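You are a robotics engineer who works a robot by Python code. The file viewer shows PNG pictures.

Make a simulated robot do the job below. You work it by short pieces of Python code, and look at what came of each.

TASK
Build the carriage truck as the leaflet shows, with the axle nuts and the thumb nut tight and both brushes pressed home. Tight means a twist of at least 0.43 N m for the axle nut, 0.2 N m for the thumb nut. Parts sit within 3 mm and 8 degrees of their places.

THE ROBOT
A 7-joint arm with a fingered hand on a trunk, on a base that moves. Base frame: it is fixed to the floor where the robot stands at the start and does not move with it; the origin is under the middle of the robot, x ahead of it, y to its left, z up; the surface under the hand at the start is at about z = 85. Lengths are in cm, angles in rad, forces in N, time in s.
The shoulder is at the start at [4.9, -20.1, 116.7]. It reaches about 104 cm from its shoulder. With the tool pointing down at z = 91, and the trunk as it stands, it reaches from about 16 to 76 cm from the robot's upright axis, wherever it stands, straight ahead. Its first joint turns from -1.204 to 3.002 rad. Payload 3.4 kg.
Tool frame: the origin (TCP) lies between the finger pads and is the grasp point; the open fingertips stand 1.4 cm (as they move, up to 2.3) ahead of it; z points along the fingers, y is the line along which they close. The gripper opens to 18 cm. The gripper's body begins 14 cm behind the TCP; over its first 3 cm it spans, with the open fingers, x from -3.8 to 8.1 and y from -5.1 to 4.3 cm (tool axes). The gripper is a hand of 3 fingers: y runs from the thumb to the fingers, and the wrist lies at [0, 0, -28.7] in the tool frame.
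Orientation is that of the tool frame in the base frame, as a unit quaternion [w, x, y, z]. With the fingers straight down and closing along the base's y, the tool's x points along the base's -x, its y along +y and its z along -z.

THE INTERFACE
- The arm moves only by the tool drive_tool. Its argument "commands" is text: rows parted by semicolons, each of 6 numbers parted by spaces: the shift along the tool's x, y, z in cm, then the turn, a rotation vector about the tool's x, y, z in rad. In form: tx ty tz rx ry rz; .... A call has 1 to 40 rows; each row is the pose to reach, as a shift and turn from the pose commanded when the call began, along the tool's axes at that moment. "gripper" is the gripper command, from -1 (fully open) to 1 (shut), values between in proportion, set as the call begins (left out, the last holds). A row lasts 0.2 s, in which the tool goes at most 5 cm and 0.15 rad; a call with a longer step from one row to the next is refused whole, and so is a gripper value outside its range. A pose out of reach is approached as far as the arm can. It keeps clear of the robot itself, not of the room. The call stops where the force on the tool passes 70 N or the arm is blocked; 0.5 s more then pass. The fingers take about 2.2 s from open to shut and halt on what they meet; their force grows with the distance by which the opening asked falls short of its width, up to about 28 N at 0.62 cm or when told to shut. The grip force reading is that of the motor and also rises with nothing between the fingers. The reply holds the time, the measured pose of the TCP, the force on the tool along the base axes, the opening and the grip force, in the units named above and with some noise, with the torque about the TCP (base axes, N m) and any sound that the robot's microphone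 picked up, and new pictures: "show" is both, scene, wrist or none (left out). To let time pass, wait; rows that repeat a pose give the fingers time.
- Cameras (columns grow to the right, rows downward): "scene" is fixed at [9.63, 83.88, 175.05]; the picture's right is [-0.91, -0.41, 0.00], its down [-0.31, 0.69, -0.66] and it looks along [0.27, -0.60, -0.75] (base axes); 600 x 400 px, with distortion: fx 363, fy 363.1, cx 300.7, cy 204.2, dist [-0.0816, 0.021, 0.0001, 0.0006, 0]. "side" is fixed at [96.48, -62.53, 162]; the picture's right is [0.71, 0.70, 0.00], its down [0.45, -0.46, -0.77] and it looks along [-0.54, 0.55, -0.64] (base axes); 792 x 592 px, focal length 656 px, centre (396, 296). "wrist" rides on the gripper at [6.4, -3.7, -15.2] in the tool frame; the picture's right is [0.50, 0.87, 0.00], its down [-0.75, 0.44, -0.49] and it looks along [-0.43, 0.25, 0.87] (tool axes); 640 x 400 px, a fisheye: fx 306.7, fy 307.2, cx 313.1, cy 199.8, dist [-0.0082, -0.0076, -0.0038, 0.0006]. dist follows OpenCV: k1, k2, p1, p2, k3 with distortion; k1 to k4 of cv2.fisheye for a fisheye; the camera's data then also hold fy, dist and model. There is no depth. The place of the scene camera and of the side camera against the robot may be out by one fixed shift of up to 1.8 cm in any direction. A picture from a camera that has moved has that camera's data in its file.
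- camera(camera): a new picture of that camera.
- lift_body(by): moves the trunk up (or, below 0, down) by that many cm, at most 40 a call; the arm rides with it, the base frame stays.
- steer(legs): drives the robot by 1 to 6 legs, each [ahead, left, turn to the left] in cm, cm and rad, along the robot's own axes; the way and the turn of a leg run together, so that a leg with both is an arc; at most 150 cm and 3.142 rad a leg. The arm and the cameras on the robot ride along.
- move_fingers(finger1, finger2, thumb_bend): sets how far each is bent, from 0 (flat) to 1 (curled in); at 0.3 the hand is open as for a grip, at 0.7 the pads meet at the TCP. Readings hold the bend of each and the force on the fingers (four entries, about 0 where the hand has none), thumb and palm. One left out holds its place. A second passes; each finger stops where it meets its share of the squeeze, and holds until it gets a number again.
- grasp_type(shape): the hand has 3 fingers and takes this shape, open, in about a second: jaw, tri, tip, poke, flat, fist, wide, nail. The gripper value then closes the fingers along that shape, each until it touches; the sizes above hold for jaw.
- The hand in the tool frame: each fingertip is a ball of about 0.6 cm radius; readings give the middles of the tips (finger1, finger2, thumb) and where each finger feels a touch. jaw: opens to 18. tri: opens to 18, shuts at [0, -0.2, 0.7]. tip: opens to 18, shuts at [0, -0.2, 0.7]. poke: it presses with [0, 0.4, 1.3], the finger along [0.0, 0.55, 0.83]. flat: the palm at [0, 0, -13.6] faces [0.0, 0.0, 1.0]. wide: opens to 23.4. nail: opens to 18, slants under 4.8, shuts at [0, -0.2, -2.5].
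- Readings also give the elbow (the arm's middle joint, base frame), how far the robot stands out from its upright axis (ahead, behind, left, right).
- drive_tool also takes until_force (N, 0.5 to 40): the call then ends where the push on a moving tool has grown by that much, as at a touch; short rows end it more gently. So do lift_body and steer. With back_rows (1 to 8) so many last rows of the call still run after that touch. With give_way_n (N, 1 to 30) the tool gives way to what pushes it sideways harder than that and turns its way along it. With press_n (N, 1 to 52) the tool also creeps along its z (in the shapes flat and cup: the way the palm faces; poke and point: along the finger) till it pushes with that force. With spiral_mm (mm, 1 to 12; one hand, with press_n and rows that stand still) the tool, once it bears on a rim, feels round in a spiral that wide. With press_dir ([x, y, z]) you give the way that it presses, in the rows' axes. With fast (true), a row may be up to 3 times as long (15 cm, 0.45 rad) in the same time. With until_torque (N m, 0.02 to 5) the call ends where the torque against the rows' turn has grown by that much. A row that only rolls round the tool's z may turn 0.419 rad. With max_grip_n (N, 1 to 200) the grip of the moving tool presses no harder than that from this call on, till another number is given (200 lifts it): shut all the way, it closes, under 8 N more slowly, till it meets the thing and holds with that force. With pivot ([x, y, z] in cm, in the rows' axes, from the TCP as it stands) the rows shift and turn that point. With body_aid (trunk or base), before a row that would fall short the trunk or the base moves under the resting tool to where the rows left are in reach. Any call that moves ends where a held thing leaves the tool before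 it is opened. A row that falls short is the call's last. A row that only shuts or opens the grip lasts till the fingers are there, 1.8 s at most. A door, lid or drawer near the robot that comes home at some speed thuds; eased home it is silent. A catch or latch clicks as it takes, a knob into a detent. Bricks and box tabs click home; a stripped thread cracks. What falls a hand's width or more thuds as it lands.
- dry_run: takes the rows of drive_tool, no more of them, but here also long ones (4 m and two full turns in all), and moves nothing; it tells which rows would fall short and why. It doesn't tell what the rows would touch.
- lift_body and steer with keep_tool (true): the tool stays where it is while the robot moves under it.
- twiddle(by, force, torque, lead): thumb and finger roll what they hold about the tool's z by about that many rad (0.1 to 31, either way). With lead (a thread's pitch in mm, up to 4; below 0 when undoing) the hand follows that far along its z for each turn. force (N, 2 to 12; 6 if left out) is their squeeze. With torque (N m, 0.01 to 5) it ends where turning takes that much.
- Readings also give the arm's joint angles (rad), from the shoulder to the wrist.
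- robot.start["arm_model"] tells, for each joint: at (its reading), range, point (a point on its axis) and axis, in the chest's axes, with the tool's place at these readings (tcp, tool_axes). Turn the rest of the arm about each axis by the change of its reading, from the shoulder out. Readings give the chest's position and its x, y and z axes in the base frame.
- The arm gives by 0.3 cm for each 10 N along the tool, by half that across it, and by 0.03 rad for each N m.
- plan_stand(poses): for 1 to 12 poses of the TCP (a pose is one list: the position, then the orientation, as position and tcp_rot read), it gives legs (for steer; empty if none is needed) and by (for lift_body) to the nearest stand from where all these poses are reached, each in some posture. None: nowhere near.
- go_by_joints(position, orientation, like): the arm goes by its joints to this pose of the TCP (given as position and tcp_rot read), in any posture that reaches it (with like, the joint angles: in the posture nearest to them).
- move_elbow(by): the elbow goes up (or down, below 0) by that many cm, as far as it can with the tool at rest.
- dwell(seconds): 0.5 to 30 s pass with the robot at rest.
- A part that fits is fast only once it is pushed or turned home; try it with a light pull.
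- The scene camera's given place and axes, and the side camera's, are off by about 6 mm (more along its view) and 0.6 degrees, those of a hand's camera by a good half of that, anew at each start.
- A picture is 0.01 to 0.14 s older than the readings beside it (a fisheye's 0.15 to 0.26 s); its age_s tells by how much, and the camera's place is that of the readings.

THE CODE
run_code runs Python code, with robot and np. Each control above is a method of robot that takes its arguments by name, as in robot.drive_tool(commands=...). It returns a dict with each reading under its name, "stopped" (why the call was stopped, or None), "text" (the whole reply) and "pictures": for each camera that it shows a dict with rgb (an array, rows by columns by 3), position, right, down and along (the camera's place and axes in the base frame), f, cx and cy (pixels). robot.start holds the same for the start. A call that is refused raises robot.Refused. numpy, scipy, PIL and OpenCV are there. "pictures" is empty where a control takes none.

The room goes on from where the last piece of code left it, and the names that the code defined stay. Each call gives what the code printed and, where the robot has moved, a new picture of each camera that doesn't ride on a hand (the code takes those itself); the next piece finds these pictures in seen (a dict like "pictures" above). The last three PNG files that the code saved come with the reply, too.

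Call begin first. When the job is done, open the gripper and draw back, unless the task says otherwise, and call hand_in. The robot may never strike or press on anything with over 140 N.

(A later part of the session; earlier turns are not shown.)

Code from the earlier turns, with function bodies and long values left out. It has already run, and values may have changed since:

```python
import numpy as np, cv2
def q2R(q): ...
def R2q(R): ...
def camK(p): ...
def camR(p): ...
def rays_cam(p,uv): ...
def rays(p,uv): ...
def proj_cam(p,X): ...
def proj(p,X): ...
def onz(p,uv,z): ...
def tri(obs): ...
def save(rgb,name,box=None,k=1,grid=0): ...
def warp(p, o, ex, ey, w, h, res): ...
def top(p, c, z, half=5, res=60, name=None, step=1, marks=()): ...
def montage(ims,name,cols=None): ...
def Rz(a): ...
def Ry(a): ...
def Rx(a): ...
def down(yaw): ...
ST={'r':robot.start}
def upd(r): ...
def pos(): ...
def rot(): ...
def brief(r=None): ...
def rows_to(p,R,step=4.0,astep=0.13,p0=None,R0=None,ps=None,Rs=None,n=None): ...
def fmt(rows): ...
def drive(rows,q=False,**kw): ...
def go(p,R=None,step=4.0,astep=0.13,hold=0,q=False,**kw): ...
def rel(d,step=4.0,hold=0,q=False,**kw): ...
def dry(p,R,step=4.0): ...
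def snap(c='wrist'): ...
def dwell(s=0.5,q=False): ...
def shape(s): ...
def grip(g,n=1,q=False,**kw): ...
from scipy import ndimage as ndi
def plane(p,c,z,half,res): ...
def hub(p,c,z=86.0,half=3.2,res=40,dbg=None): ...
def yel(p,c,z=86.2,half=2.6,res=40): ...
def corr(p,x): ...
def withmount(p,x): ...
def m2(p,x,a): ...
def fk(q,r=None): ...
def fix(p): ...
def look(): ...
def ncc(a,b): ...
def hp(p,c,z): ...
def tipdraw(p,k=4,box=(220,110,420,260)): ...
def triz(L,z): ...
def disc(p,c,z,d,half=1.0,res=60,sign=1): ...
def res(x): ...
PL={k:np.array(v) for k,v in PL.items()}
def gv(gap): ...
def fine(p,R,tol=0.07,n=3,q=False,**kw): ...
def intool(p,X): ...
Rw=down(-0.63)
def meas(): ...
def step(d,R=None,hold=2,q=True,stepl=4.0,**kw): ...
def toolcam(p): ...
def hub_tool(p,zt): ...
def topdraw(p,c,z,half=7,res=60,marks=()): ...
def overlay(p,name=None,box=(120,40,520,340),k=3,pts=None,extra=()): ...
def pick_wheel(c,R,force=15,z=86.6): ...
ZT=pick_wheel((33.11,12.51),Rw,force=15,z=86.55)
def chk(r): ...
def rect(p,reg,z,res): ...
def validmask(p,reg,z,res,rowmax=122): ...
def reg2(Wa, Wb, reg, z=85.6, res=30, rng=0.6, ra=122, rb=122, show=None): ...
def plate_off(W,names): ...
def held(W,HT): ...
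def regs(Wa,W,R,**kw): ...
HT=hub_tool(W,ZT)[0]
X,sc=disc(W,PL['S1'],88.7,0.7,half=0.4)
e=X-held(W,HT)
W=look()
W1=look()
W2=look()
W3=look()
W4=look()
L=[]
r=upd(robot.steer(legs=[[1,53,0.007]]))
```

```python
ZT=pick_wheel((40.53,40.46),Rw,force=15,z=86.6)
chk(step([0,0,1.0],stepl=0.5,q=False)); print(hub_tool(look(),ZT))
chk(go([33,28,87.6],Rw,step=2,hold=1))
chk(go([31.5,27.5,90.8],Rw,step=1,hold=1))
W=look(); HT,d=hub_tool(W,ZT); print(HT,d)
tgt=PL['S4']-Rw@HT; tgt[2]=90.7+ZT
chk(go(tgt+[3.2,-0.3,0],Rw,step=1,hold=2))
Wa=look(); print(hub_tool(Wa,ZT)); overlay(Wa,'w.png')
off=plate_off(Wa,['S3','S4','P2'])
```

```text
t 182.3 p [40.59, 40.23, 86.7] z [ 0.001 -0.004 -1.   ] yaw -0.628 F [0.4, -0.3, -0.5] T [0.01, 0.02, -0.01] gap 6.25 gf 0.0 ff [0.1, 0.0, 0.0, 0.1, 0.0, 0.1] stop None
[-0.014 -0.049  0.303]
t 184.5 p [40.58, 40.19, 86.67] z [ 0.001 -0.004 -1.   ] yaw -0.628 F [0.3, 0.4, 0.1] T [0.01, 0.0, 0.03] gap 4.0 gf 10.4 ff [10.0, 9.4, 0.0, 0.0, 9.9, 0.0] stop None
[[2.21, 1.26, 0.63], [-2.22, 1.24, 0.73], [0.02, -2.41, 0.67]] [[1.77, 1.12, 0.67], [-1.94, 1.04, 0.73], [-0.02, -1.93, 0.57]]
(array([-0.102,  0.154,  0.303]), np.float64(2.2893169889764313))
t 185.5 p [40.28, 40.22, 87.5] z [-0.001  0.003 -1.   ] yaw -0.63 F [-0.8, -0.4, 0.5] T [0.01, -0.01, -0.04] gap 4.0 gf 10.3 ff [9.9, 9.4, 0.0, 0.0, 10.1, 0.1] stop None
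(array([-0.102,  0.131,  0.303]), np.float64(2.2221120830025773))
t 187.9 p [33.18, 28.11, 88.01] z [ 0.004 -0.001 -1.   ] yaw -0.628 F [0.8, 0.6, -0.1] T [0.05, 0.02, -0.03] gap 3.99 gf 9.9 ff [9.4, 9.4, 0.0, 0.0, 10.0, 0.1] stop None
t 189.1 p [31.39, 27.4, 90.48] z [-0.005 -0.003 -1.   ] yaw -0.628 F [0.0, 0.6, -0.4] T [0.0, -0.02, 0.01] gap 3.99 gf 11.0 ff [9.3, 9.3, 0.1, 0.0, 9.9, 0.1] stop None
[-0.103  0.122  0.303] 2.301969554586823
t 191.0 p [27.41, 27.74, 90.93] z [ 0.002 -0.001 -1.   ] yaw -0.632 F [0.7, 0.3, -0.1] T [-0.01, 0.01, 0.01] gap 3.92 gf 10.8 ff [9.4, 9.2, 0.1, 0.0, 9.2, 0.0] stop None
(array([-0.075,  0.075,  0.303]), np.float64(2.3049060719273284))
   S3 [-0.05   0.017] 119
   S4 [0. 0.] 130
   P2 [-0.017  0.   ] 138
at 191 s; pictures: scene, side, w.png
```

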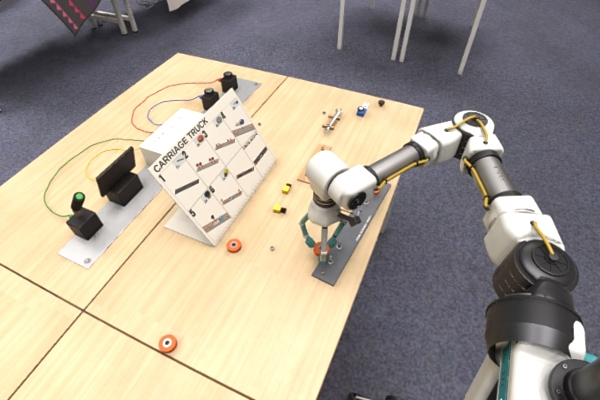

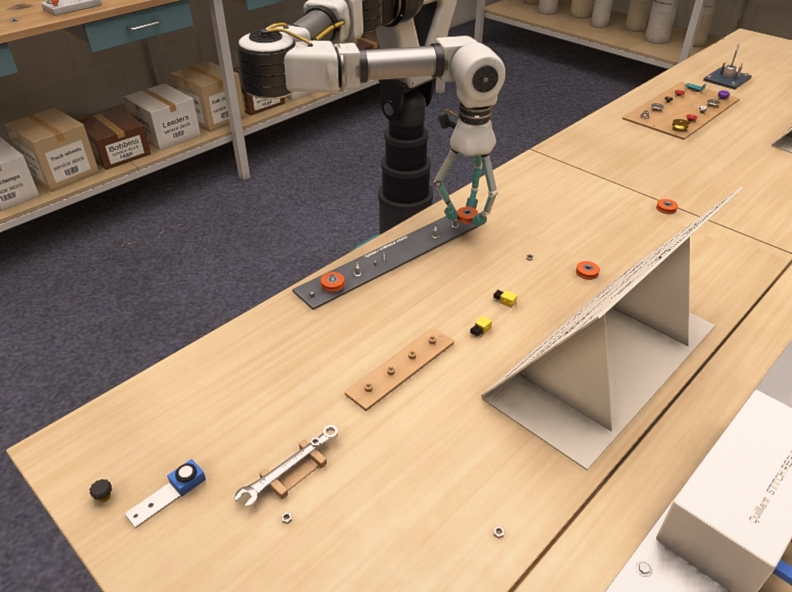

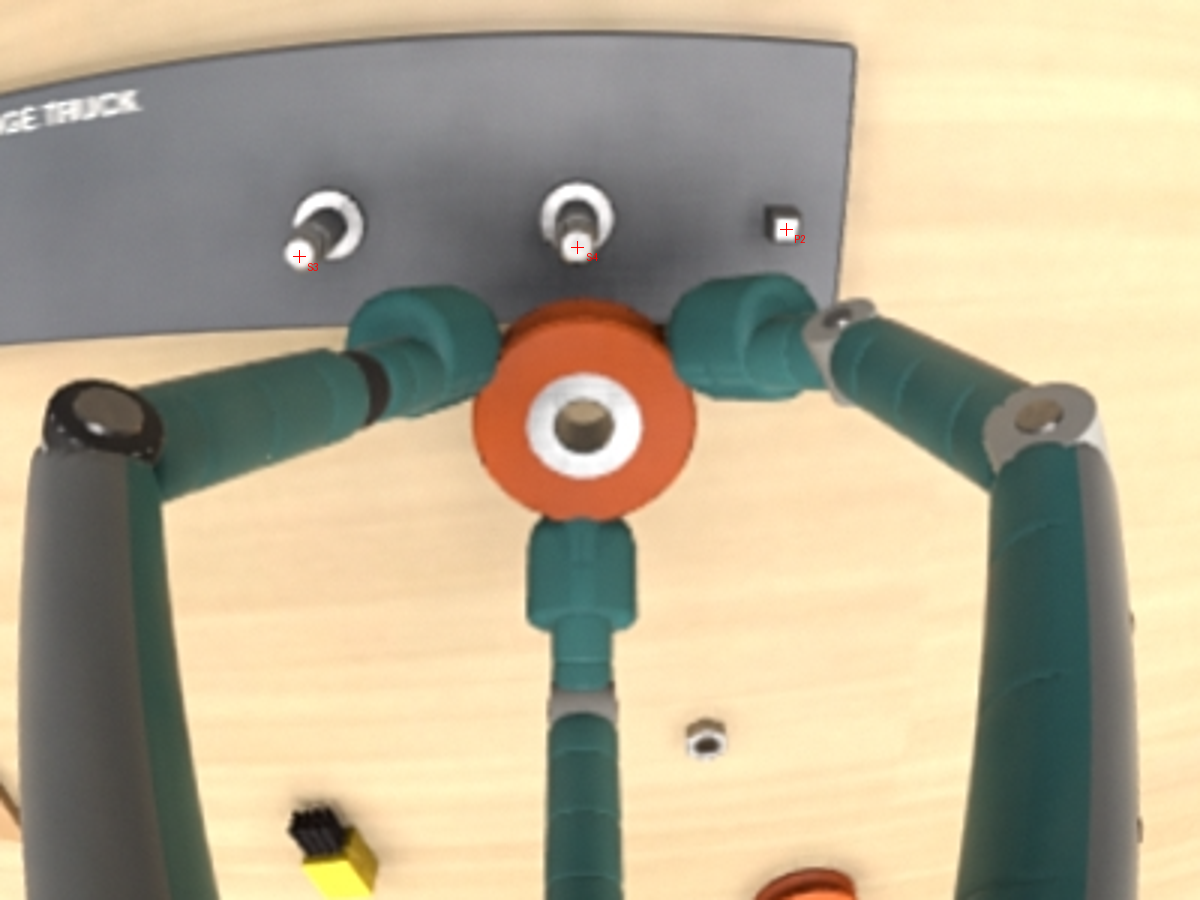

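```python
def seat_wheel(Wa,name,off,RR,ZT,ra=135):
    Sa=PL[name]+off
    HT=hub_tool(Wa,ZT)[0]
    d=Sa-held(Wa,HT); d[2]=90.35-held(Wa,HT)[2]; chk(step(d,stepl=1))
    for it in range(4):
        W=look(); HT=hub_tool(W,ZT)[0]
        dd=regs(Wa,W,RR,rng=0.4,ra=ra,rb=ra)
        e=Sa+dd-held(W,HT); print('err',e,HT)
        if np.hypot(*e[:2])<0.07: break
        e[2]=0; chk(step(e))
    e[2]=88.95-held(W,HT)[2]
    r=step(e,stepl=0.15,until_force=3,q=False)
    W=look(); overlay(W,'a.png',box=(240,110,400,230),k=5)
    if r['stopped']: return False
    HT=hub_tool(W,ZT)[0]
    X,sc=disc(W,PL[name],88.7,0.7,half=0.4); e=X-held(W,HT); print('in bore',e,sc)
    if np.hypot(*e[:2])>0.2: return False
    e[2]=-0.4; r=step(e,stepl=0.15,until_force=3,q=False)
    if not r['stopped']: r=step([0,0,-1.6],stepl=0.15,until_force=3,q=False)
    W=look(); print('top z',held(W,hub_tool(W,ZT)[0])); overlay(W,'w.png',box=(240,110,400,230),k=5)
    return True
print(seat_wheel(Wa,'S4',off,[(19,23.5,32,36.5),(18.5,22.5,12,19)],ZT))
```

```text
[([-0.118, 0.041], 0.95), ([-0.082, 0.039], 0.92)]
err [-0.162  0.032 -1.651] [-0.083  0.081  0.303]
    [([0.049, -0.016], 0.94), ([0.082, -0.013], 0.95)]
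err [ 0.098  0.033 -1.663] [-0.08   0.074  0.303]
    [([0.047, -0.012], 0.95), ([0.097, 0.027], 0.95)]
err [ 0.074 -0.012 -1.597] [-0.093  0.063  0.303]
    [([0.013, -0.012], 0.96), ([0.059, -0.063], 0.95)]
err [-0.034  0.022 -1.703] [-0.11   0.065  0.303]
t 197.1 p [24.44, 27.88, 89.42] z [ 0.004  0.001 -1.   ] yaw -0.63 F [-0.7, -1.1, -1.3] T [0.03, -0.01, 0.01] gap 3.94 gf 10.5 ff [9.0, 9.0, 0.0, 0.0, 9.5, 0.1] stop None
in bore [-0.027  0.051 -0.361] 101.99630737304688
t 198.3 p [24.41, 27.89, 88.82] z [ 0.002 -0.001 -1.   ] yaw -0.63 F [-0.3, -0.7, -0.3] T [0.0, 0.02, 0.0] gap 3.94 gf 10.8 ff [8.8, 8.9, 0.1, 0.0, 9.9, 0.1] stop None
t 201.0 p [24.46, 27.95, 87.66] z [ 0.002 -0.001 -1.   ] yaw -0.63 F [-0.7, -0.9, 0.7] T [0.0, 0.04, 0.02] gap 3.99 gf 12.5 ff [11.5, 10.8, 0.0, 0.1, 12.4, 0.1] stop stopped in row 11: the force on the tool changed by as much as was asked; the commanded pose now lies on the row's line, as far along as the tool got
top z [24.583 27.942 87.361]
True
at 201 s; pictures: scene, side, a.png, w.png
```

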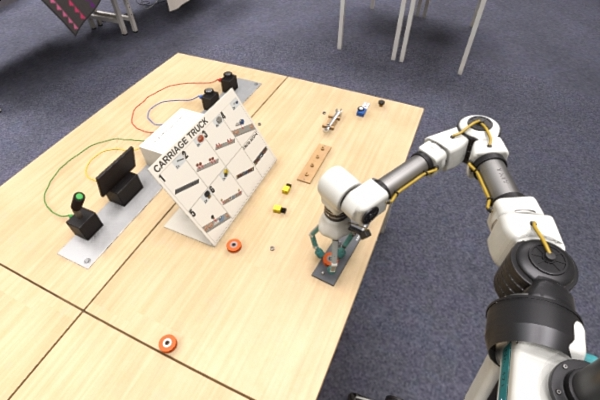

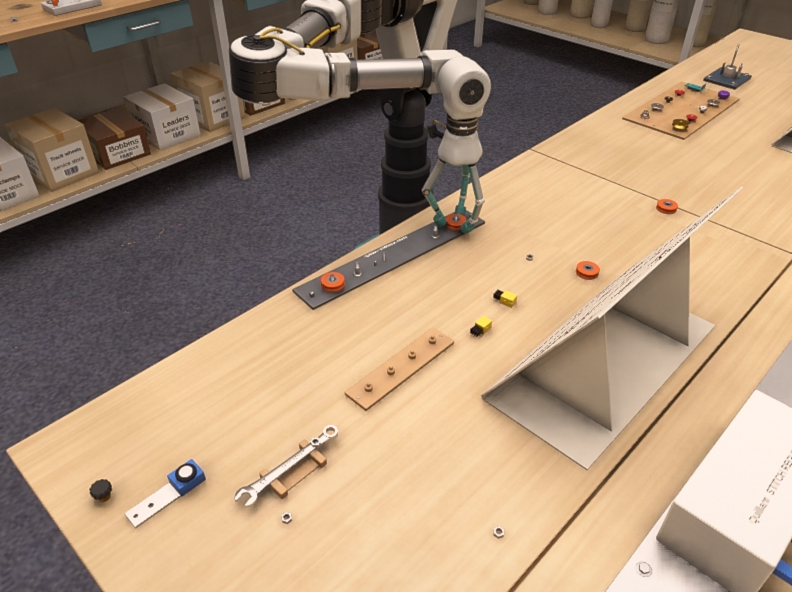

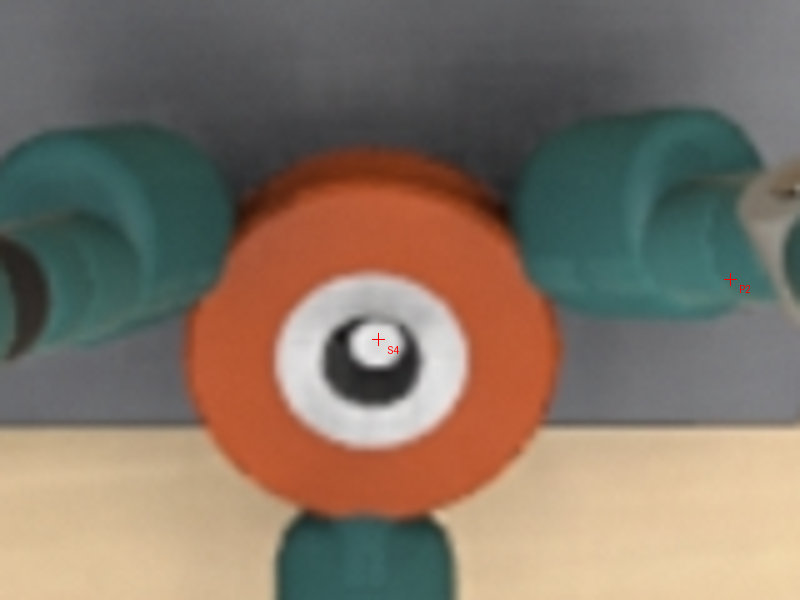

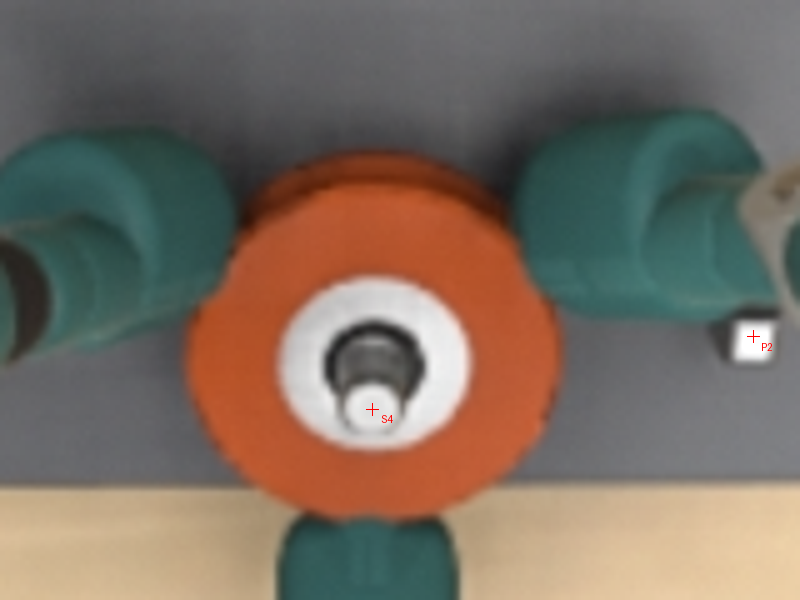

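```python
grip(gv(5.3)); step([0,0,5],stepl=1.5,q=False)
R3=down(-0.2)
go([52.7,67,94],R3,hold=2,gripper=gv(6.3))
W=look(); h=hub(W,(52.7,67),86.38,half=4); print(h); overlay(W,'a.png',k=2)
def pick_wheel(c,R,force=15):
    go([c[0],c[1],90],R,hold=2,gripper=gv(6.3),q=True)
    W=look(); h=hub(W,c,86.38)[0]; d=h-W['TP']; d[2]=87.1-W['TP'][2]
    step(d,R)
    W=look(); h=hub(W,h,86.38)[0]; d=h-W['TP']; d[2]=86.65-W['TP'][2]
    step(d,until_force=2)
    r=step([0,0,-0.6],stepl=0.07,until_force=2,q=False)
    W=look(); h=hub(W,h,86.38)[0]; zt=intool(W,h)[2]; print(intool(W,h))
    r=grip(1,max_grip_n=force); print(r['fingertips'],r.get('touch'))
    W=look(); print(hub_tool(W,zt)); return zt
ZT=pick_wheel(h[0],R3)
chk(step([0,0,1.2],stepl=0.5,q=False)); W=look(); print(hub_tool(W,ZT)); overlay(W,'w.png',k=2)
```

```text
t 202.4 p [24.37, 27.85, 87.79] z [ 0.002 -0.001 -1.   ] yaw -0.63 F [0.0, -0.4, 0.0] T [0.0, 0.0, 0.0] gap 5.25 gf 0.1 ff [0.1, 0.1, 0.0, 0.0, 0.1, 0.0] stop None
t 203.9 p [24.21, 27.78, 92.69] z [ 0.003  0.001 -1.   ] yaw -0.63 F [-0.1, 0.7, 0.2] T [0.02, -0.01, 0.03] gap 5.29 gf 0.2 ff [0.1, 0.1, 0.0, 0.0, 0.0, 0.0] stop None
t 207.6 p [52.98, 67.12, 94.27] z [ 0.  0. -1.] yaw -0.21 F [0.2, 0.5, 0.8] T [0.0, -0.01, -0.02] gap 6.25 gf 0.1 ff [0.0, 0.1, 0.0, 0.0, 0.0, 0.0] stop None
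(array([52.617, 66.625, 86.38 ]), np.float64(2.3407069265370444))
t 212.5 p [52.9, 66.62, 86.32] z [-0.002  0.002 -1.   ] yaw -0.194 F [-0.2, -0.2, -0.2] T [0.03, -0.03, 0.0] gap 6.21 gf 0.0 ff [0.0, 0.9, 0.0, 0.1, 0.0, 0.0] stop stopped in row 8: the force on the tool changed by as much as was asked; the commanded pose now lies on the row's line, as far along as the tool got
[ 0.133 -0.196 -0.021]
t 214.2 p [52.8, 66.78, 86.31] z [-0.004  0.002 -1.   ] yaw -0.194 F [0.4, 0.4, 0.1] T [0.02, 0.03, 0.01] gap 4.16 gf 14.4 ff [13.2, 13.3, 0.0, 0.0, 14.0, 0.0] stop None
[[1.99, 1.37, 0.75], [-2.11, 1.18, 0.68], [-0.05, -2.52, 0.66]] [[1.78, 1.2, 0.73], [-1.89, 1.05, 0.73], [0.06, -2.32, 0.58]]
(array([-0.045,  0.007, -0.021]), np.float64(2.272220577739117))
t 215.3 p [52.75, 66.67, 87.49] z [-0.004  0.002 -1.   ] yaw -0.194 F [0.1, 0.4, 0.0] T [0.0, 0.02, 0.0] gap 4.16 gf 14.9 ff [13.1, 13.2, 0.0, 0.0, 14.0, 0.0] stop None
(array([-0.024,  0.006, -0.021]), np.float64(2.0542622315764865))
at 215 s; pictures: scene, side, a.png, w.png
```

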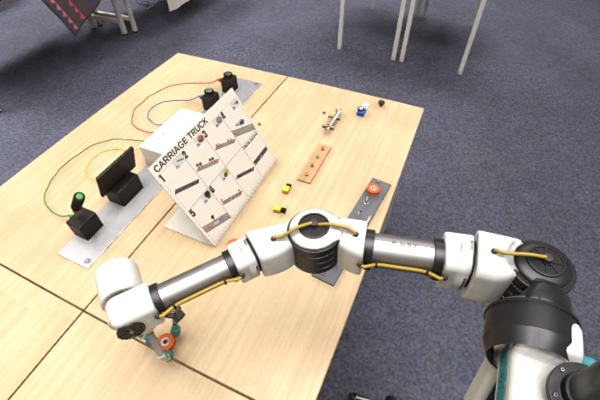

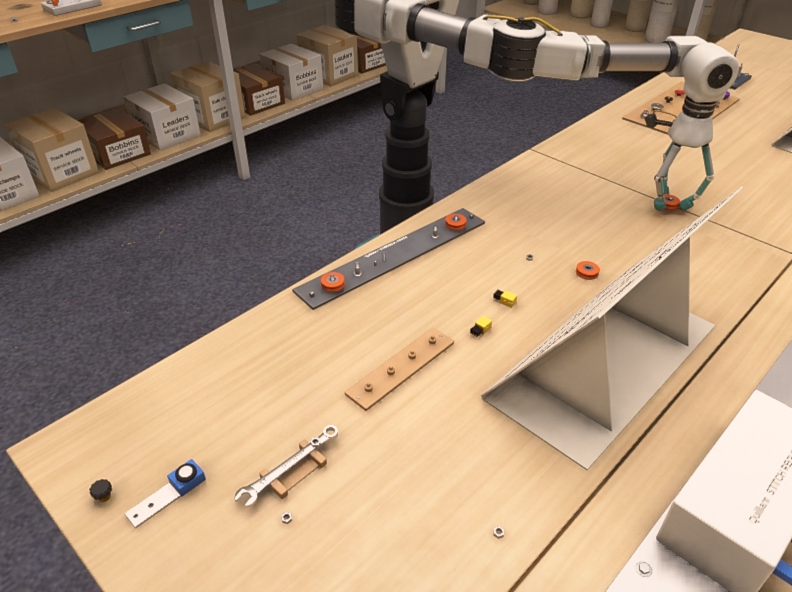

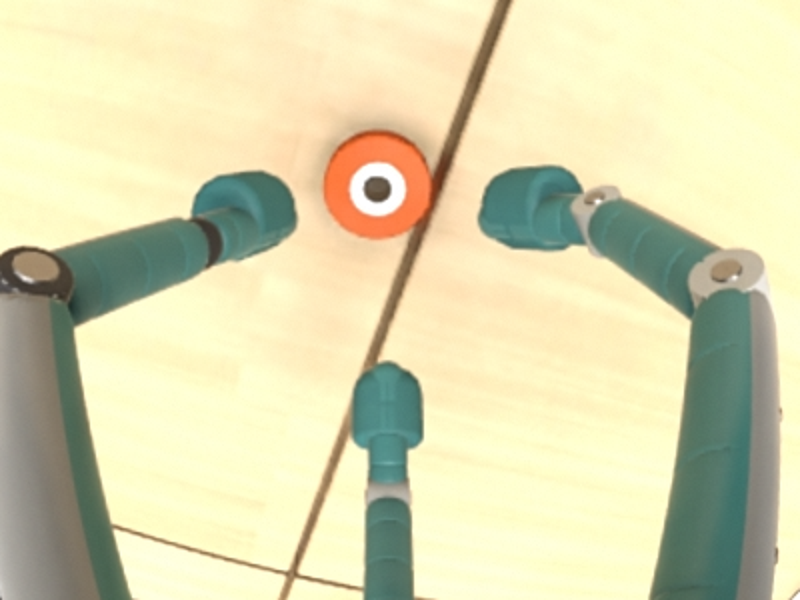

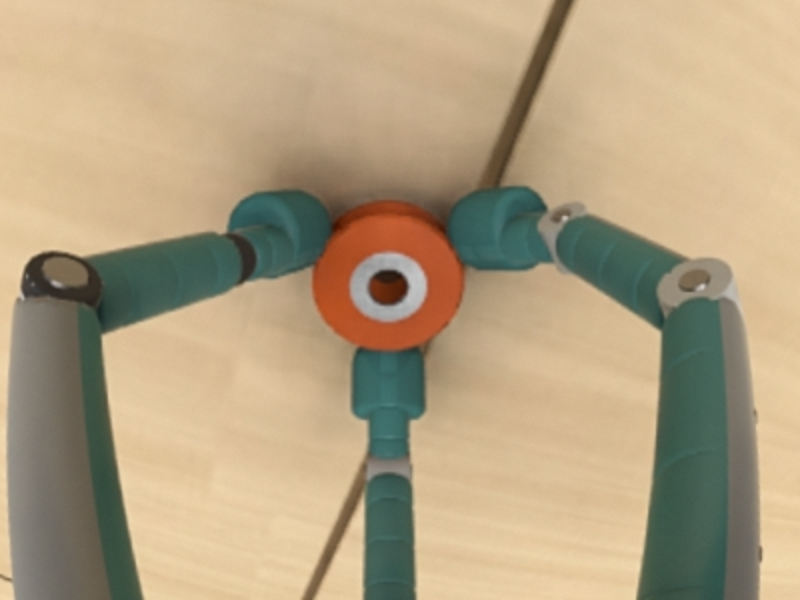

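```python
def hub(p,c,z=86.0,half=3.2,res=40):
    a=plane(p,c,z,half,res).astype(float)
    R_,G_=a[...,0],a[...,1]
    m=((R_-G_)/(R_+20)>0.3)
    f=ndi.binary_fill_holes(m); h=ndi.binary_fill_holes(f&~m)
    l,n=ndi.label(h)
    if n==0: return None
    sz=ndi.sum(h,l,range(1,n+1)); k=np.argmax(sz)+1
    if sz[k-1]<1.5*res*res: return None
    cy,cx=ndi.center_of_mass(l==k)
    return np.array([c[0]+half-cy/res,c[1]+half-cx/res,z]), 2*np.sqrt(sz[k-1]/np.pi)/res
def camdir(R):
    v=R@np.array([0.866,-0.5,0]); v[2]=0; return v/np.linalg.norm(v)
chk(go([45,55,87.8],R3,step=2,hold=0,q=True))
chk(go([33,24,87.8],R3,step=2,hold=1))
chk(go([32,23.5,90.8],R3,step=1,hold=1))
W=look(); HT,d=hub_tool(W,ZT); print(HT,d)
tgt=PL['S3']-R3@HT; tgt[2]=90.8+ZT
chk(go(tgt-3.2*camdir(R3),R3,step=1,hold=2))
Wa=look(); print(hub_tool(Wa,ZT)); overlay(Wa,'w.png')
off=plate_off(Wa,['S3','T','pin'])
```

```text
t 221.6 p [33.19, 23.76, 87.57] z [ 0.001 -0.006 -1.   ] yaw -0.204 F [0.5, 0.3, -0.5] T [-0.01, -0.01, 0.01] gap 4.17 gf 15.3 ff [12.9, 12.8, 0.0, 0.1, 14.2, 0.0] stop None
t 222.9 p [31.67, 23.56, 91.09] z [ 0.     0.004 -1.   ] yaw -0.192 F [-0.8, 0.8, -0.9] T [-0.01, -0.02, 0.0] gap 4.17 gf 15.0 ff [13.0, 12.9, 0.1, 0.1, 14.2, 0.0] stop None
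[-0.037 -0.018 -0.021] 2.2950452809533575
t 224.4 p [26.93, 23.2, 90.53] z [ 0.006 -0.001 -1.   ] yaw -0.202 F [-0.2, 0.7, -0.7] T [0.04, -0.05, 0.03] gap 4.17 gf 14.5 ff [13.2, 12.8, 0.0, 0.0, 13.9, 0.0] stop None
(array([-0.035, -0.01 , -0.021]), np.float64(2.2924432862983513))
   S3 [-0.15   0.017] 40
   T [-0.197  0.17 ] 77
   pin [-0.22   0.213] 98
at 224 s; pictures: scene, side, w.png
```

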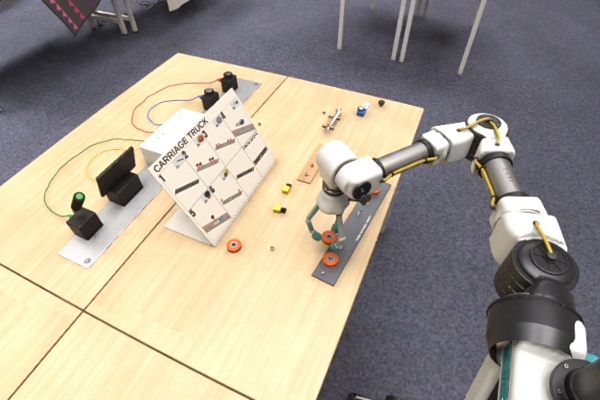

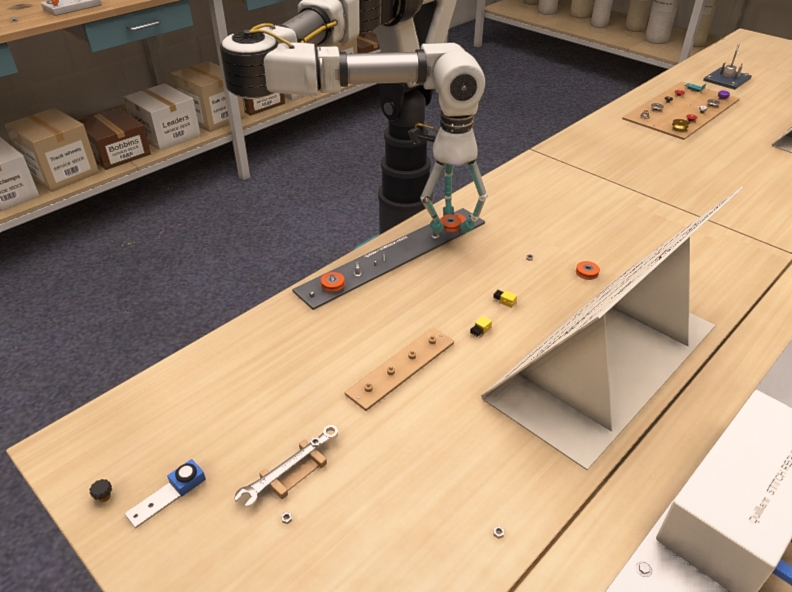

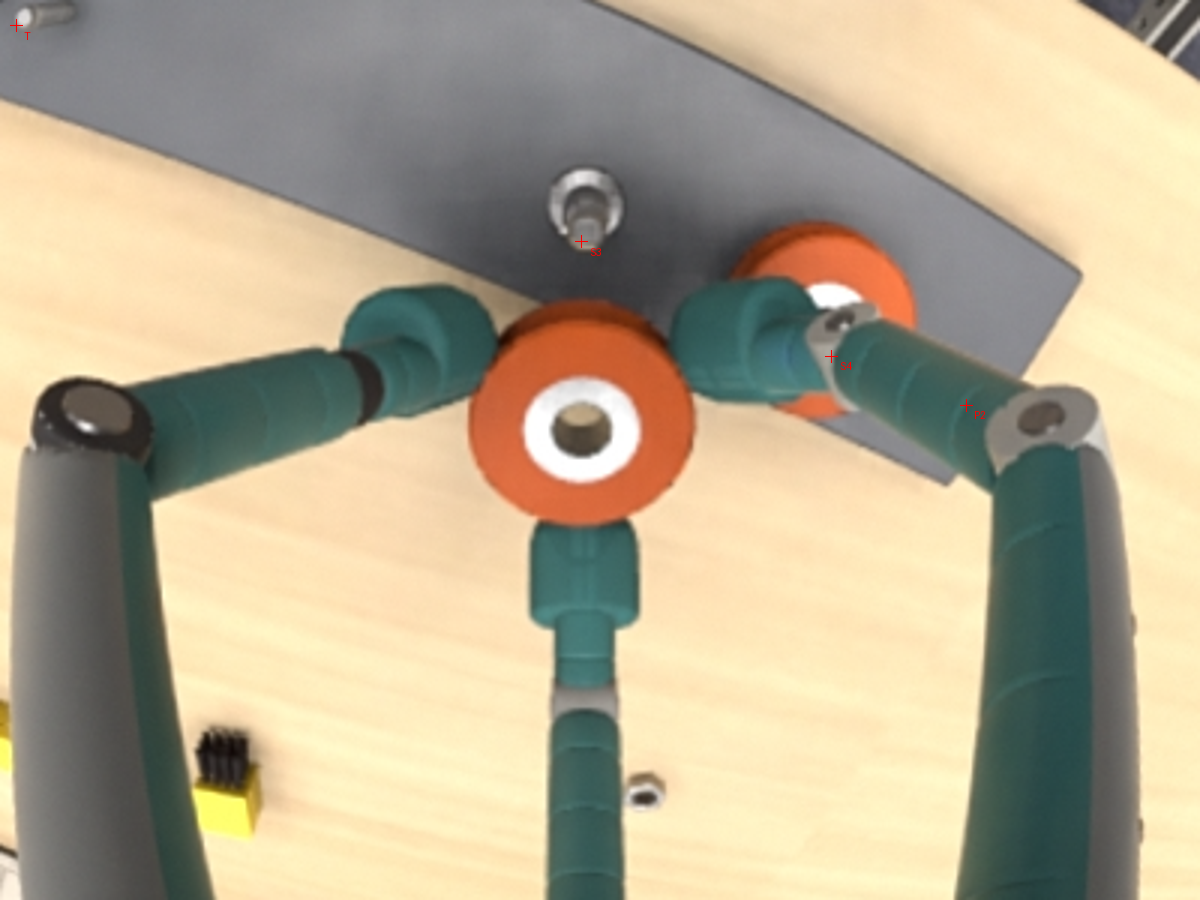

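```python
print(disc(Wa,PL['S3'],86.05,1.65,half=0.4)[0]-PL['S3'])
print(proj(Wa,[[20.3,15,85.6],[20.5,18,85.6]]))
off=np.array([-0.14,0.03,0])
print(seat_wheel(Wa,'S3',off,[(18.5,22.5,12,20)],ZT))
```

```text
[-0.15   0.033 -2.65 ]
[[227.685  32.179]
 [269.213  45.302]]
    [([0.174, -0.109], 0.97)]
err [ 0.037 -0.1   -1.7  ] [-0.035 -0.009 -0.021]
    [([0.294, -0.101], 0.96)]
err [ 0.177 -0.031 -1.881] [-0.036 -0.008 -0.021]
    [([0.177, -0.001], 0.96)]
err [-0.011  0.058 -1.746] [-0.035 -0.009 -0.021]
t 229.7 p [23.95, 21.96, 89.0] z [ 0.004 -0.    -1.   ] yaw -0.202 F [-0.5, 1.0, 0.0] T [-0.02, 0.0, -0.01] gap 4.22 gf 14.8 ff [14.3, 13.2, 0.0, 0.0, 14.5, 0.1] stop None
in bore [-0.022  0.073 -0.295] 116.74029541015625
t 230.9 p [23.74, 22.12, 88.54] z [ 0.004 -0.002 -1.   ] yaw -0.202 F [0.6, 0.0, -1.9] T [-0.02, 0.01, -0.01] gap 4.22 gf 14.8 ff [14.3, 13.4, 0.1, 0.0, 14.5, 0.0] stop None
t 233.7 p [23.81, 22.27, 87.51] z [ 0.004 -0.    -1.   ] yaw -0.202 F [2.0, 1.0, -0.8] T [0.0, -0.01, -0.02] gap 4.21 gf 14.6 ff [13.8, 14.2, 0.0, 0.1, 14.0, 0.0] stop stopped in row 11: the force on the tool changed by as much as was asked; the commanded pose now lies on the row's line, as far along as the tool got
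top z [23.853 22.134 87.482]
True
at 234 s; pictures: scene, side, a.png, w.png
```

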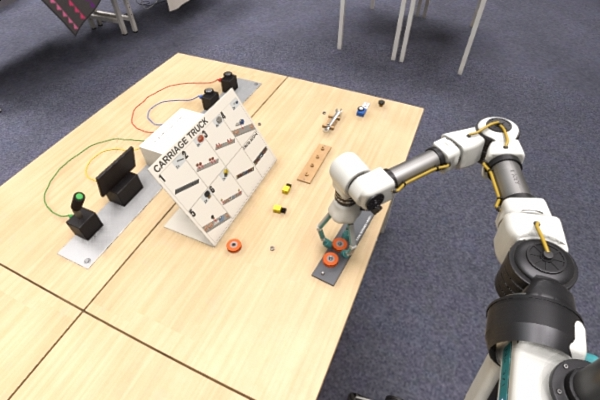

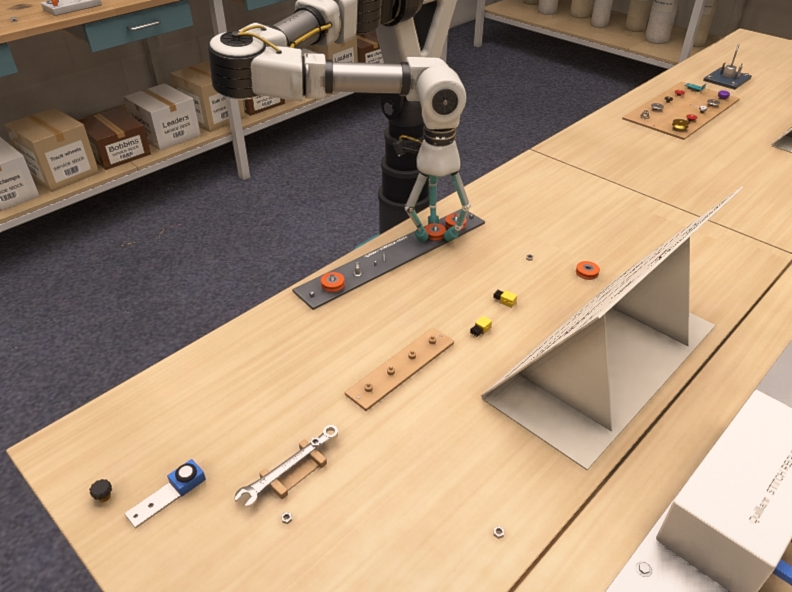

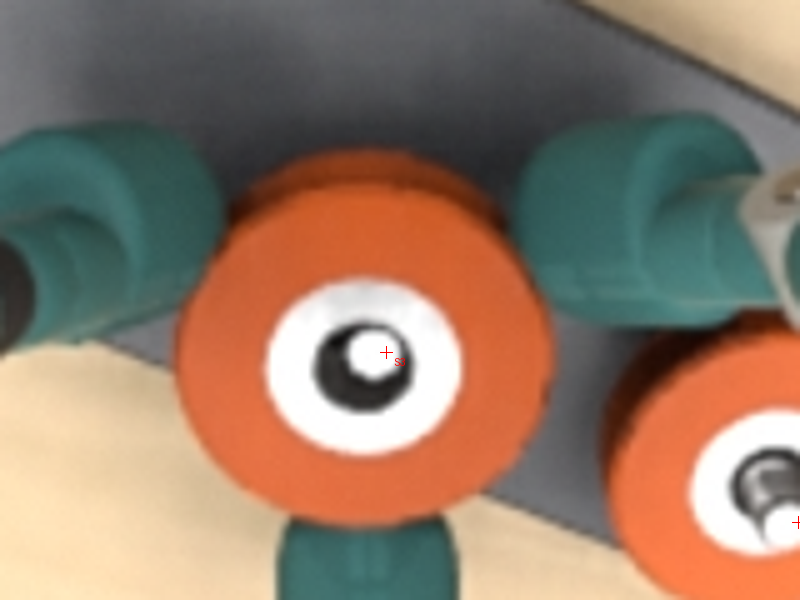

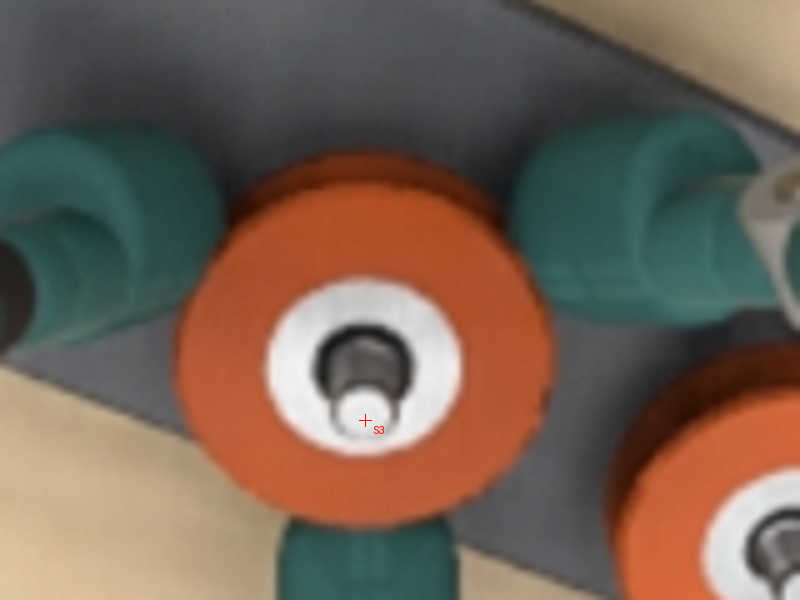

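```python
grip(gv(5.3)); step([0,0,6],stepl=1.5,q=False)
go([34,42,96],down(-1.2),gripper=gv(6.3))
r=upd(robot.steer(legs=[[0,-24,0]])); brief(r); print(r['robot x, y, heading'])
RB=down(-1.2)
go([52.6,34.4,93],RB,hold=2)
W=look(); h=hub(W,(52.6,34.4),86.38,half=4); print(h); overlay(W,'a.png',k=2)
ZT=pick_wheel(h[0],RB)
chk(step([0,0,1.5],stepl=0.5,q=False)); W=look(); print(hub_tool(W,ZT)); overlay(W,'w.png',k=2)
```

```text
t 235.2 p [23.8, 22.21, 87.46] z [ 0.004 -0.    -1.   ] yaw -0.202 F [-0.3, 0.6, -0.3] T [0.0, -0.01, -0.01] gap 5.22 gf 0.2 ff [0.0, 0.1, 0.0, 0.0, 0.1, 0.1] stop None
t 236.6 p [23.92, 22.12, 93.36] z [ 0.006 -0.001 -1.   ] yaw -0.202 F [0.3, 0.4, -0.2] T [0.0, -0.01, 0.01] gap 5.01 gf 0.0 ff [0.1, 0.1, 0.0, 0.0, 0.0, 0.1] stop None
t 238.8 p [34.03, 41.71, 95.89] z [-0.01 -0.   -1.  ] yaw -1.205 F [-0.5, -0.3, 0.4] T [0.0, 0.08, 0.01] gap 6.07 gf 0.1 ff [0.1, 0.1, 0.0, 0.0, 0.0, 0.1] stop None
t 241.5 p [34.17, 18.82, 95.99] z [-0.01 -0.   -1.  ] yaw -1.198 F [0.1, -0.4, 0.1] T [0.04, -0.01, -0.01] gap 6.07 gf 0.0 ff [0.0, 0.0, 0.0, 0.0, 0.0, 0.0] stop None
[-18.74, 35.7, 0.003]
t 244.6 p [52.39, 34.1, 93.01] z [ 0.004  0.002 -1.   ] yaw -1.198 F [0.7, -0.7, 0.8] T [0.03, 0.02, -0.01] gap 6.1 gf 0.0 ff [0.0, 0.0, 0.0, 0.0, 0.1, 0.0] stop None
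(array([52.62 , 34.028, 86.38 ]), np.float64(2.292269714972242))
t 249.0 p [52.59, 34.2, 86.52] z [ 0.003  0.005 -1.   ] yaw -1.198 F [0.2, 1.1, 0.3] T [0.03, 0.01, -0.01] gap 6.16 gf 0.1 ff [0.4, 0.4, 0.1, 0.1, 0.0, 0.0] stop stopped in row 4: the force on the tool changed by as much as was asked; the commanded pose now lies on the row's line, as far along as the tool got
[-0.026  0.015  0.107]
t 250.6 p [52.55, 34.24, 86.49] z [ 0.002  0.006 -1.   ] yaw -1.198 F [0.5, -1.0, 0.4] T [-0.02, -0.05, -0.02] gap 3.82 gf 15.0 ff [14.4, 14.7, 0.0, 0.1, 14.9, 0.0] stop None
[[2.09, 1.34, 0.71], [-2.19, 1.26, 0.68], [0.06, -2.34, 0.51]] [[1.77, 1.03, 0.7], [-2.01, 1.07, 0.61], [-0.07, -1.97, 0.6]]
(array([-0.158,  0.188,  0.107]), np.float64(2.2326515217646845))
t 251.9 p [52.63, 34.24, 87.91] z [ 0.002  0.006 -1.   ] yaw -1.198 F [0.1, -0.9, -0.4] T [0.0, 0.01, 0.01] gap 3.82 gf 15.2 ff [14.2, 14.0, 0.0, 0.1, 14.8, 0.1] stop None
(array([-0.153,  0.181,  0.107]), np.float64(2.2363908617821733))
at 252 s; pictures: scene, side, a.png, w.png
```

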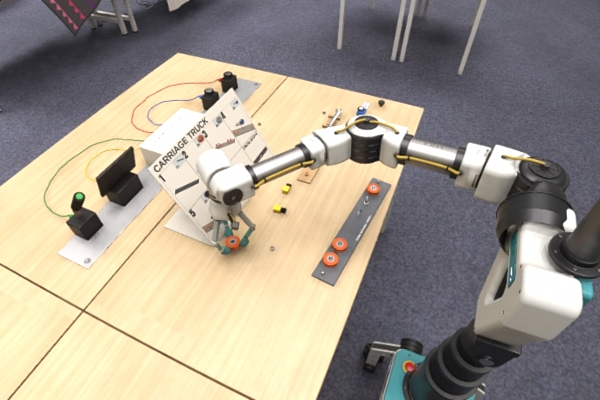

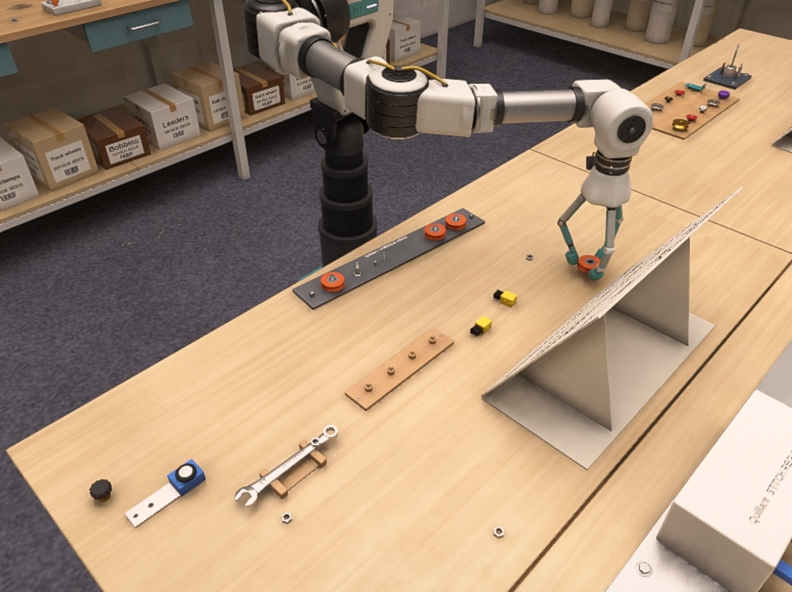

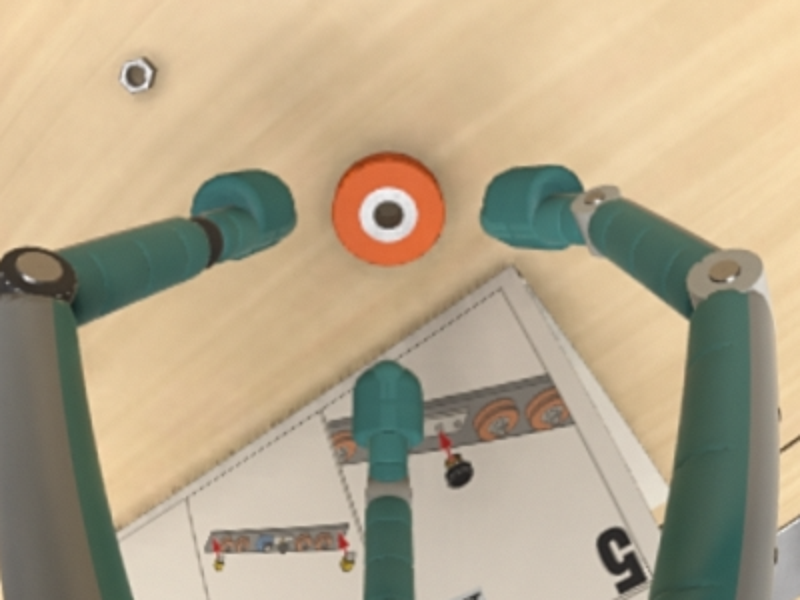

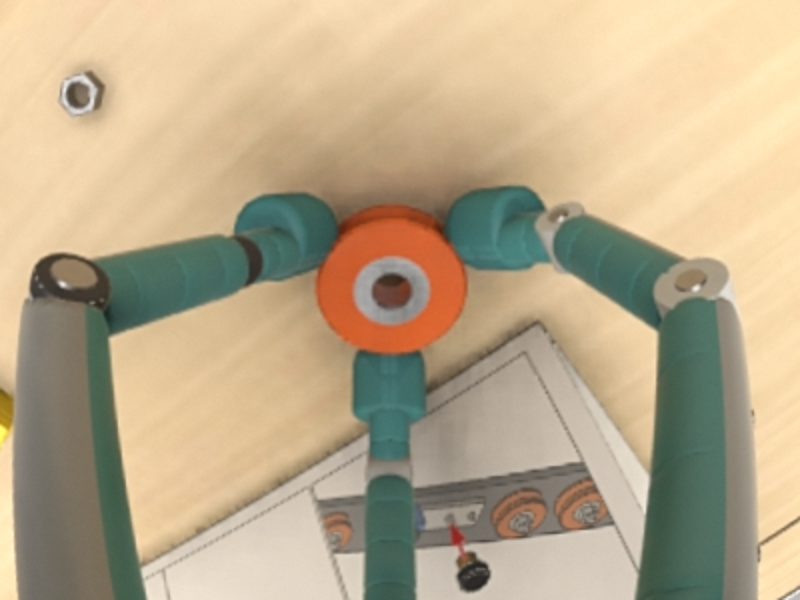

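```python
R2=down(-0.85)
chk(go([47,26,88.2],RB,step=2,q=True))
chk(go([37,19,88.0],R2,step=2,q=True))
chk(go([31,1,88.0],R2,step=2,hold=1))
chk(go([29.5,0.5,90.9],R2,step=1,hold=1))
W=look(); HT,d=hub_tool(W,ZT); print(HT,d)
tgt=PL['S2']-R2@HT; tgt[2]=90.8+ZT
chk(go(tgt-3.2*camdir(R2),R2,step=1,hold=2))
Wa=look(); print(hub_tool(Wa,ZT)); overlay(Wa,'w.png')
off=plate_off(Wa,['S2','T','pin']); print(disc(Wa,PL['S2'],86.05,1.65,half=0.4)[0]-PL['S2'])
```

```text
t 258.8 p [30.95, 1.19, 88.08] z [ 0.005  0.002 -1.   ] yaw -0.854 F [-0.6, -0.6, -0.5] T [-0.02, 0.0, 0.04] gap 3.83 gf 14.7 ff [14.7, 14.5, 0.0, 0.1, 15.3, 0.1] stop None
t 260.1 p [29.5, 0.46, 90.92] z [-0.001 -0.002 -1.   ] yaw -0.845 F [-0.9, 0.2, -0.3] T [0.0, -0.01, -0.03] gap 3.83 gf 15.1 ff [14.5, 14.6, 0.0, 0.1, 15.5, 0.1] stop None
[-0.15   0.084  0.107] 2.27029355635588
t 261.7 p [24.65, 1.19, 90.74] z [-0.001  0.007 -1.   ] yaw -0.851 F [-0.2, -0.3, -0.6] T [0.0, 0.01, -0.03] gap 3.83 gf 15.4 ff [14.7, 14.6, 0.1, 0.0, 15.3, 0.0] stop None
(array([-0.147,  0.081,  0.107]), np.float64(2.2683648979299997))
   S2 [-0.133  0.067] 84
   T [-0.147 -0.03 ] 108
   pin [-0.17   0.013] 124
[-0.133  0.083 -2.65 ]
at 262 s; pictures: scene, side, w.png
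```

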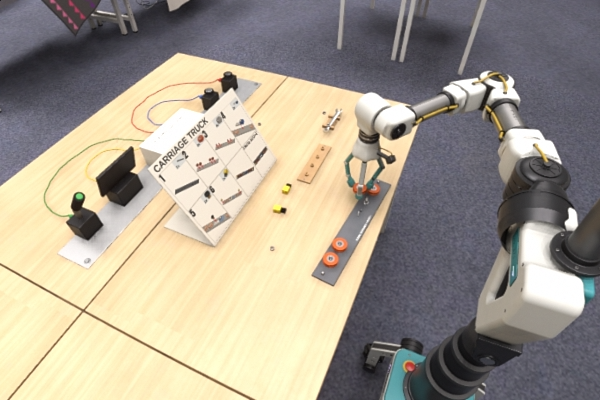

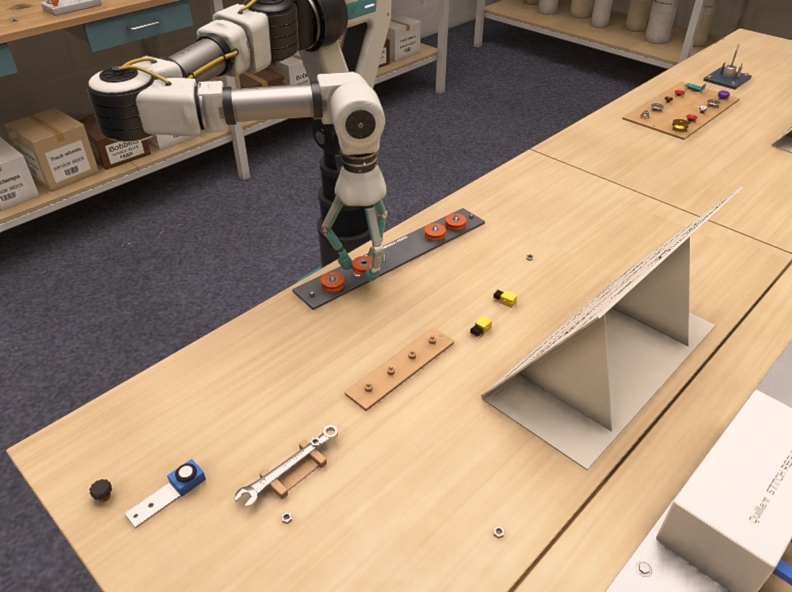

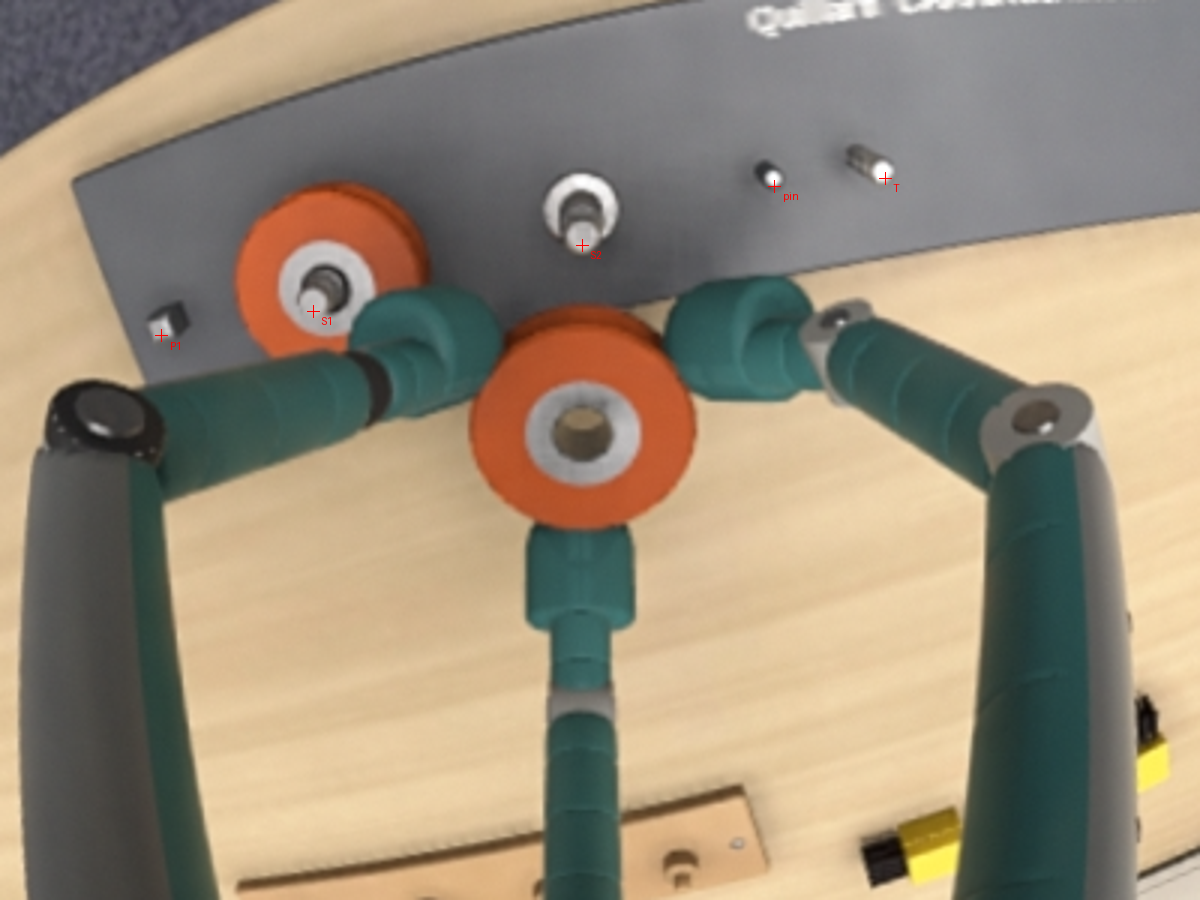

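```python
print(seat_wheel(Wa,'S2',np.array([-0.133,0.07,0]),[(18,22,6.5,13.5)],ZT))
print(ST['r']['text'])
```

```text
[([0.145, -0.023], 0.96)]
err [ 0.182  0.1   -1.735] [-0.145  0.08   0.107]
    [([0.149, -0.074], 0.96)]
err [ 0.017 -0.122 -1.643] [-0.147  0.079  0.107]
    [([0.256, -0.053], 0.95)]
err [ 0.064  0.05  -1.798] [-0.146  0.081  0.107]
    [([0.145, -0.113], 0.96)]
err [-0.039 -0.046 -1.58 ] [-0.148  0.083  0.107]
t 267.9 p [21.61, 2.36, 89.08] z [-0.     0.004 -1.   ] yaw -0.851 F [-0.7, 0.2, -0.9] T [0.0, -0.02, 0.0] gap 3.88 gf 15.1 ff [14.9, 14.3, 0.0, 0.0, 15.3, 0.0] stop None
in bore [-0.067 -0.114 -0.311] 60.140464782714844
t 269.1 p [21.57, 2.2, 88.71] z [-0.     0.004 -1.   ] yaw -0.851 F [0.7, 0.5, -0.3] T [0.01, -0.02, 0.0] gap 3.89 gf 15.4 ff [13.5, 15.3, 0.0, 0.1, 15.0, 0.0] stop None
t 271.9 p [21.59, 2.18, 87.5] z [-0.002  0.005 -1.   ] yaw -0.854 F [-0.6, -0.4, -0.7] T [0.0, 0.02, 0.01] gap 3.93 gf 15.3 ff [14.4, 14.6, 0.0, 0.0, 14.9, 0.0] stop stopped in row 12: the force on the tool changed by as much as was asked; the commanded pose now lies on the row's line, as far along as the tool got
top z [21.801  2.209 87.383]
True
time: 271.9
position: [21.59, 2.18, 87.5]
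tcp_rot: [-0.002, 0.414, 0.91, 0.002]
wrist_force: [-0.6, -0.4, -0.7]
wrist_torque: [0.0, 0.02, 0.01]
finger_gap: 3.93
finger_force: 15.3
shape: jaw
bend: [0.62, 0.62, 0.62]
finger forces: [14.4, 14.6, 0.0, 0.0, 14.9, 0.0]
fingertips: [[2.24, 1.19, 0.67], [-2.17, 1.31, 0.56], [0.0, -2.45, 0.66]]
touch: [[1.87, 0.97, 0.74], [-1.88, 1.1, 0.61], [-0.07, -2.04, 0.72]]
joint angles: [1.466, 1.405, -1.545, 2.409, 1.454, -1.501, 0.29]
elbow: [-5.99, -21.95, 119.17]
joints allow a turn about the tool's z of: [2.618, -3.142]
trunk travel left (down, up): [-31.6, 22.7]
robot x, y, heading: [-19.23, 35.27, 0.002]
stands out: [47.8, 29.0, 26.3, 65.3]
chest position: [-16.97, 34.91, 120.9]
chest axes: [[0.9981, 0.0019, -0.0612], [-0.0016, 1.0, 0.0052], [0.0612, -0.0051, 0.9981]]
stopped in row 12: the force on the tool changed by as much as was asked; the commanded pose now lies on the row's line, as far along as the tool got
at 272 s; pictures: scene, side, a.png, w.png
```

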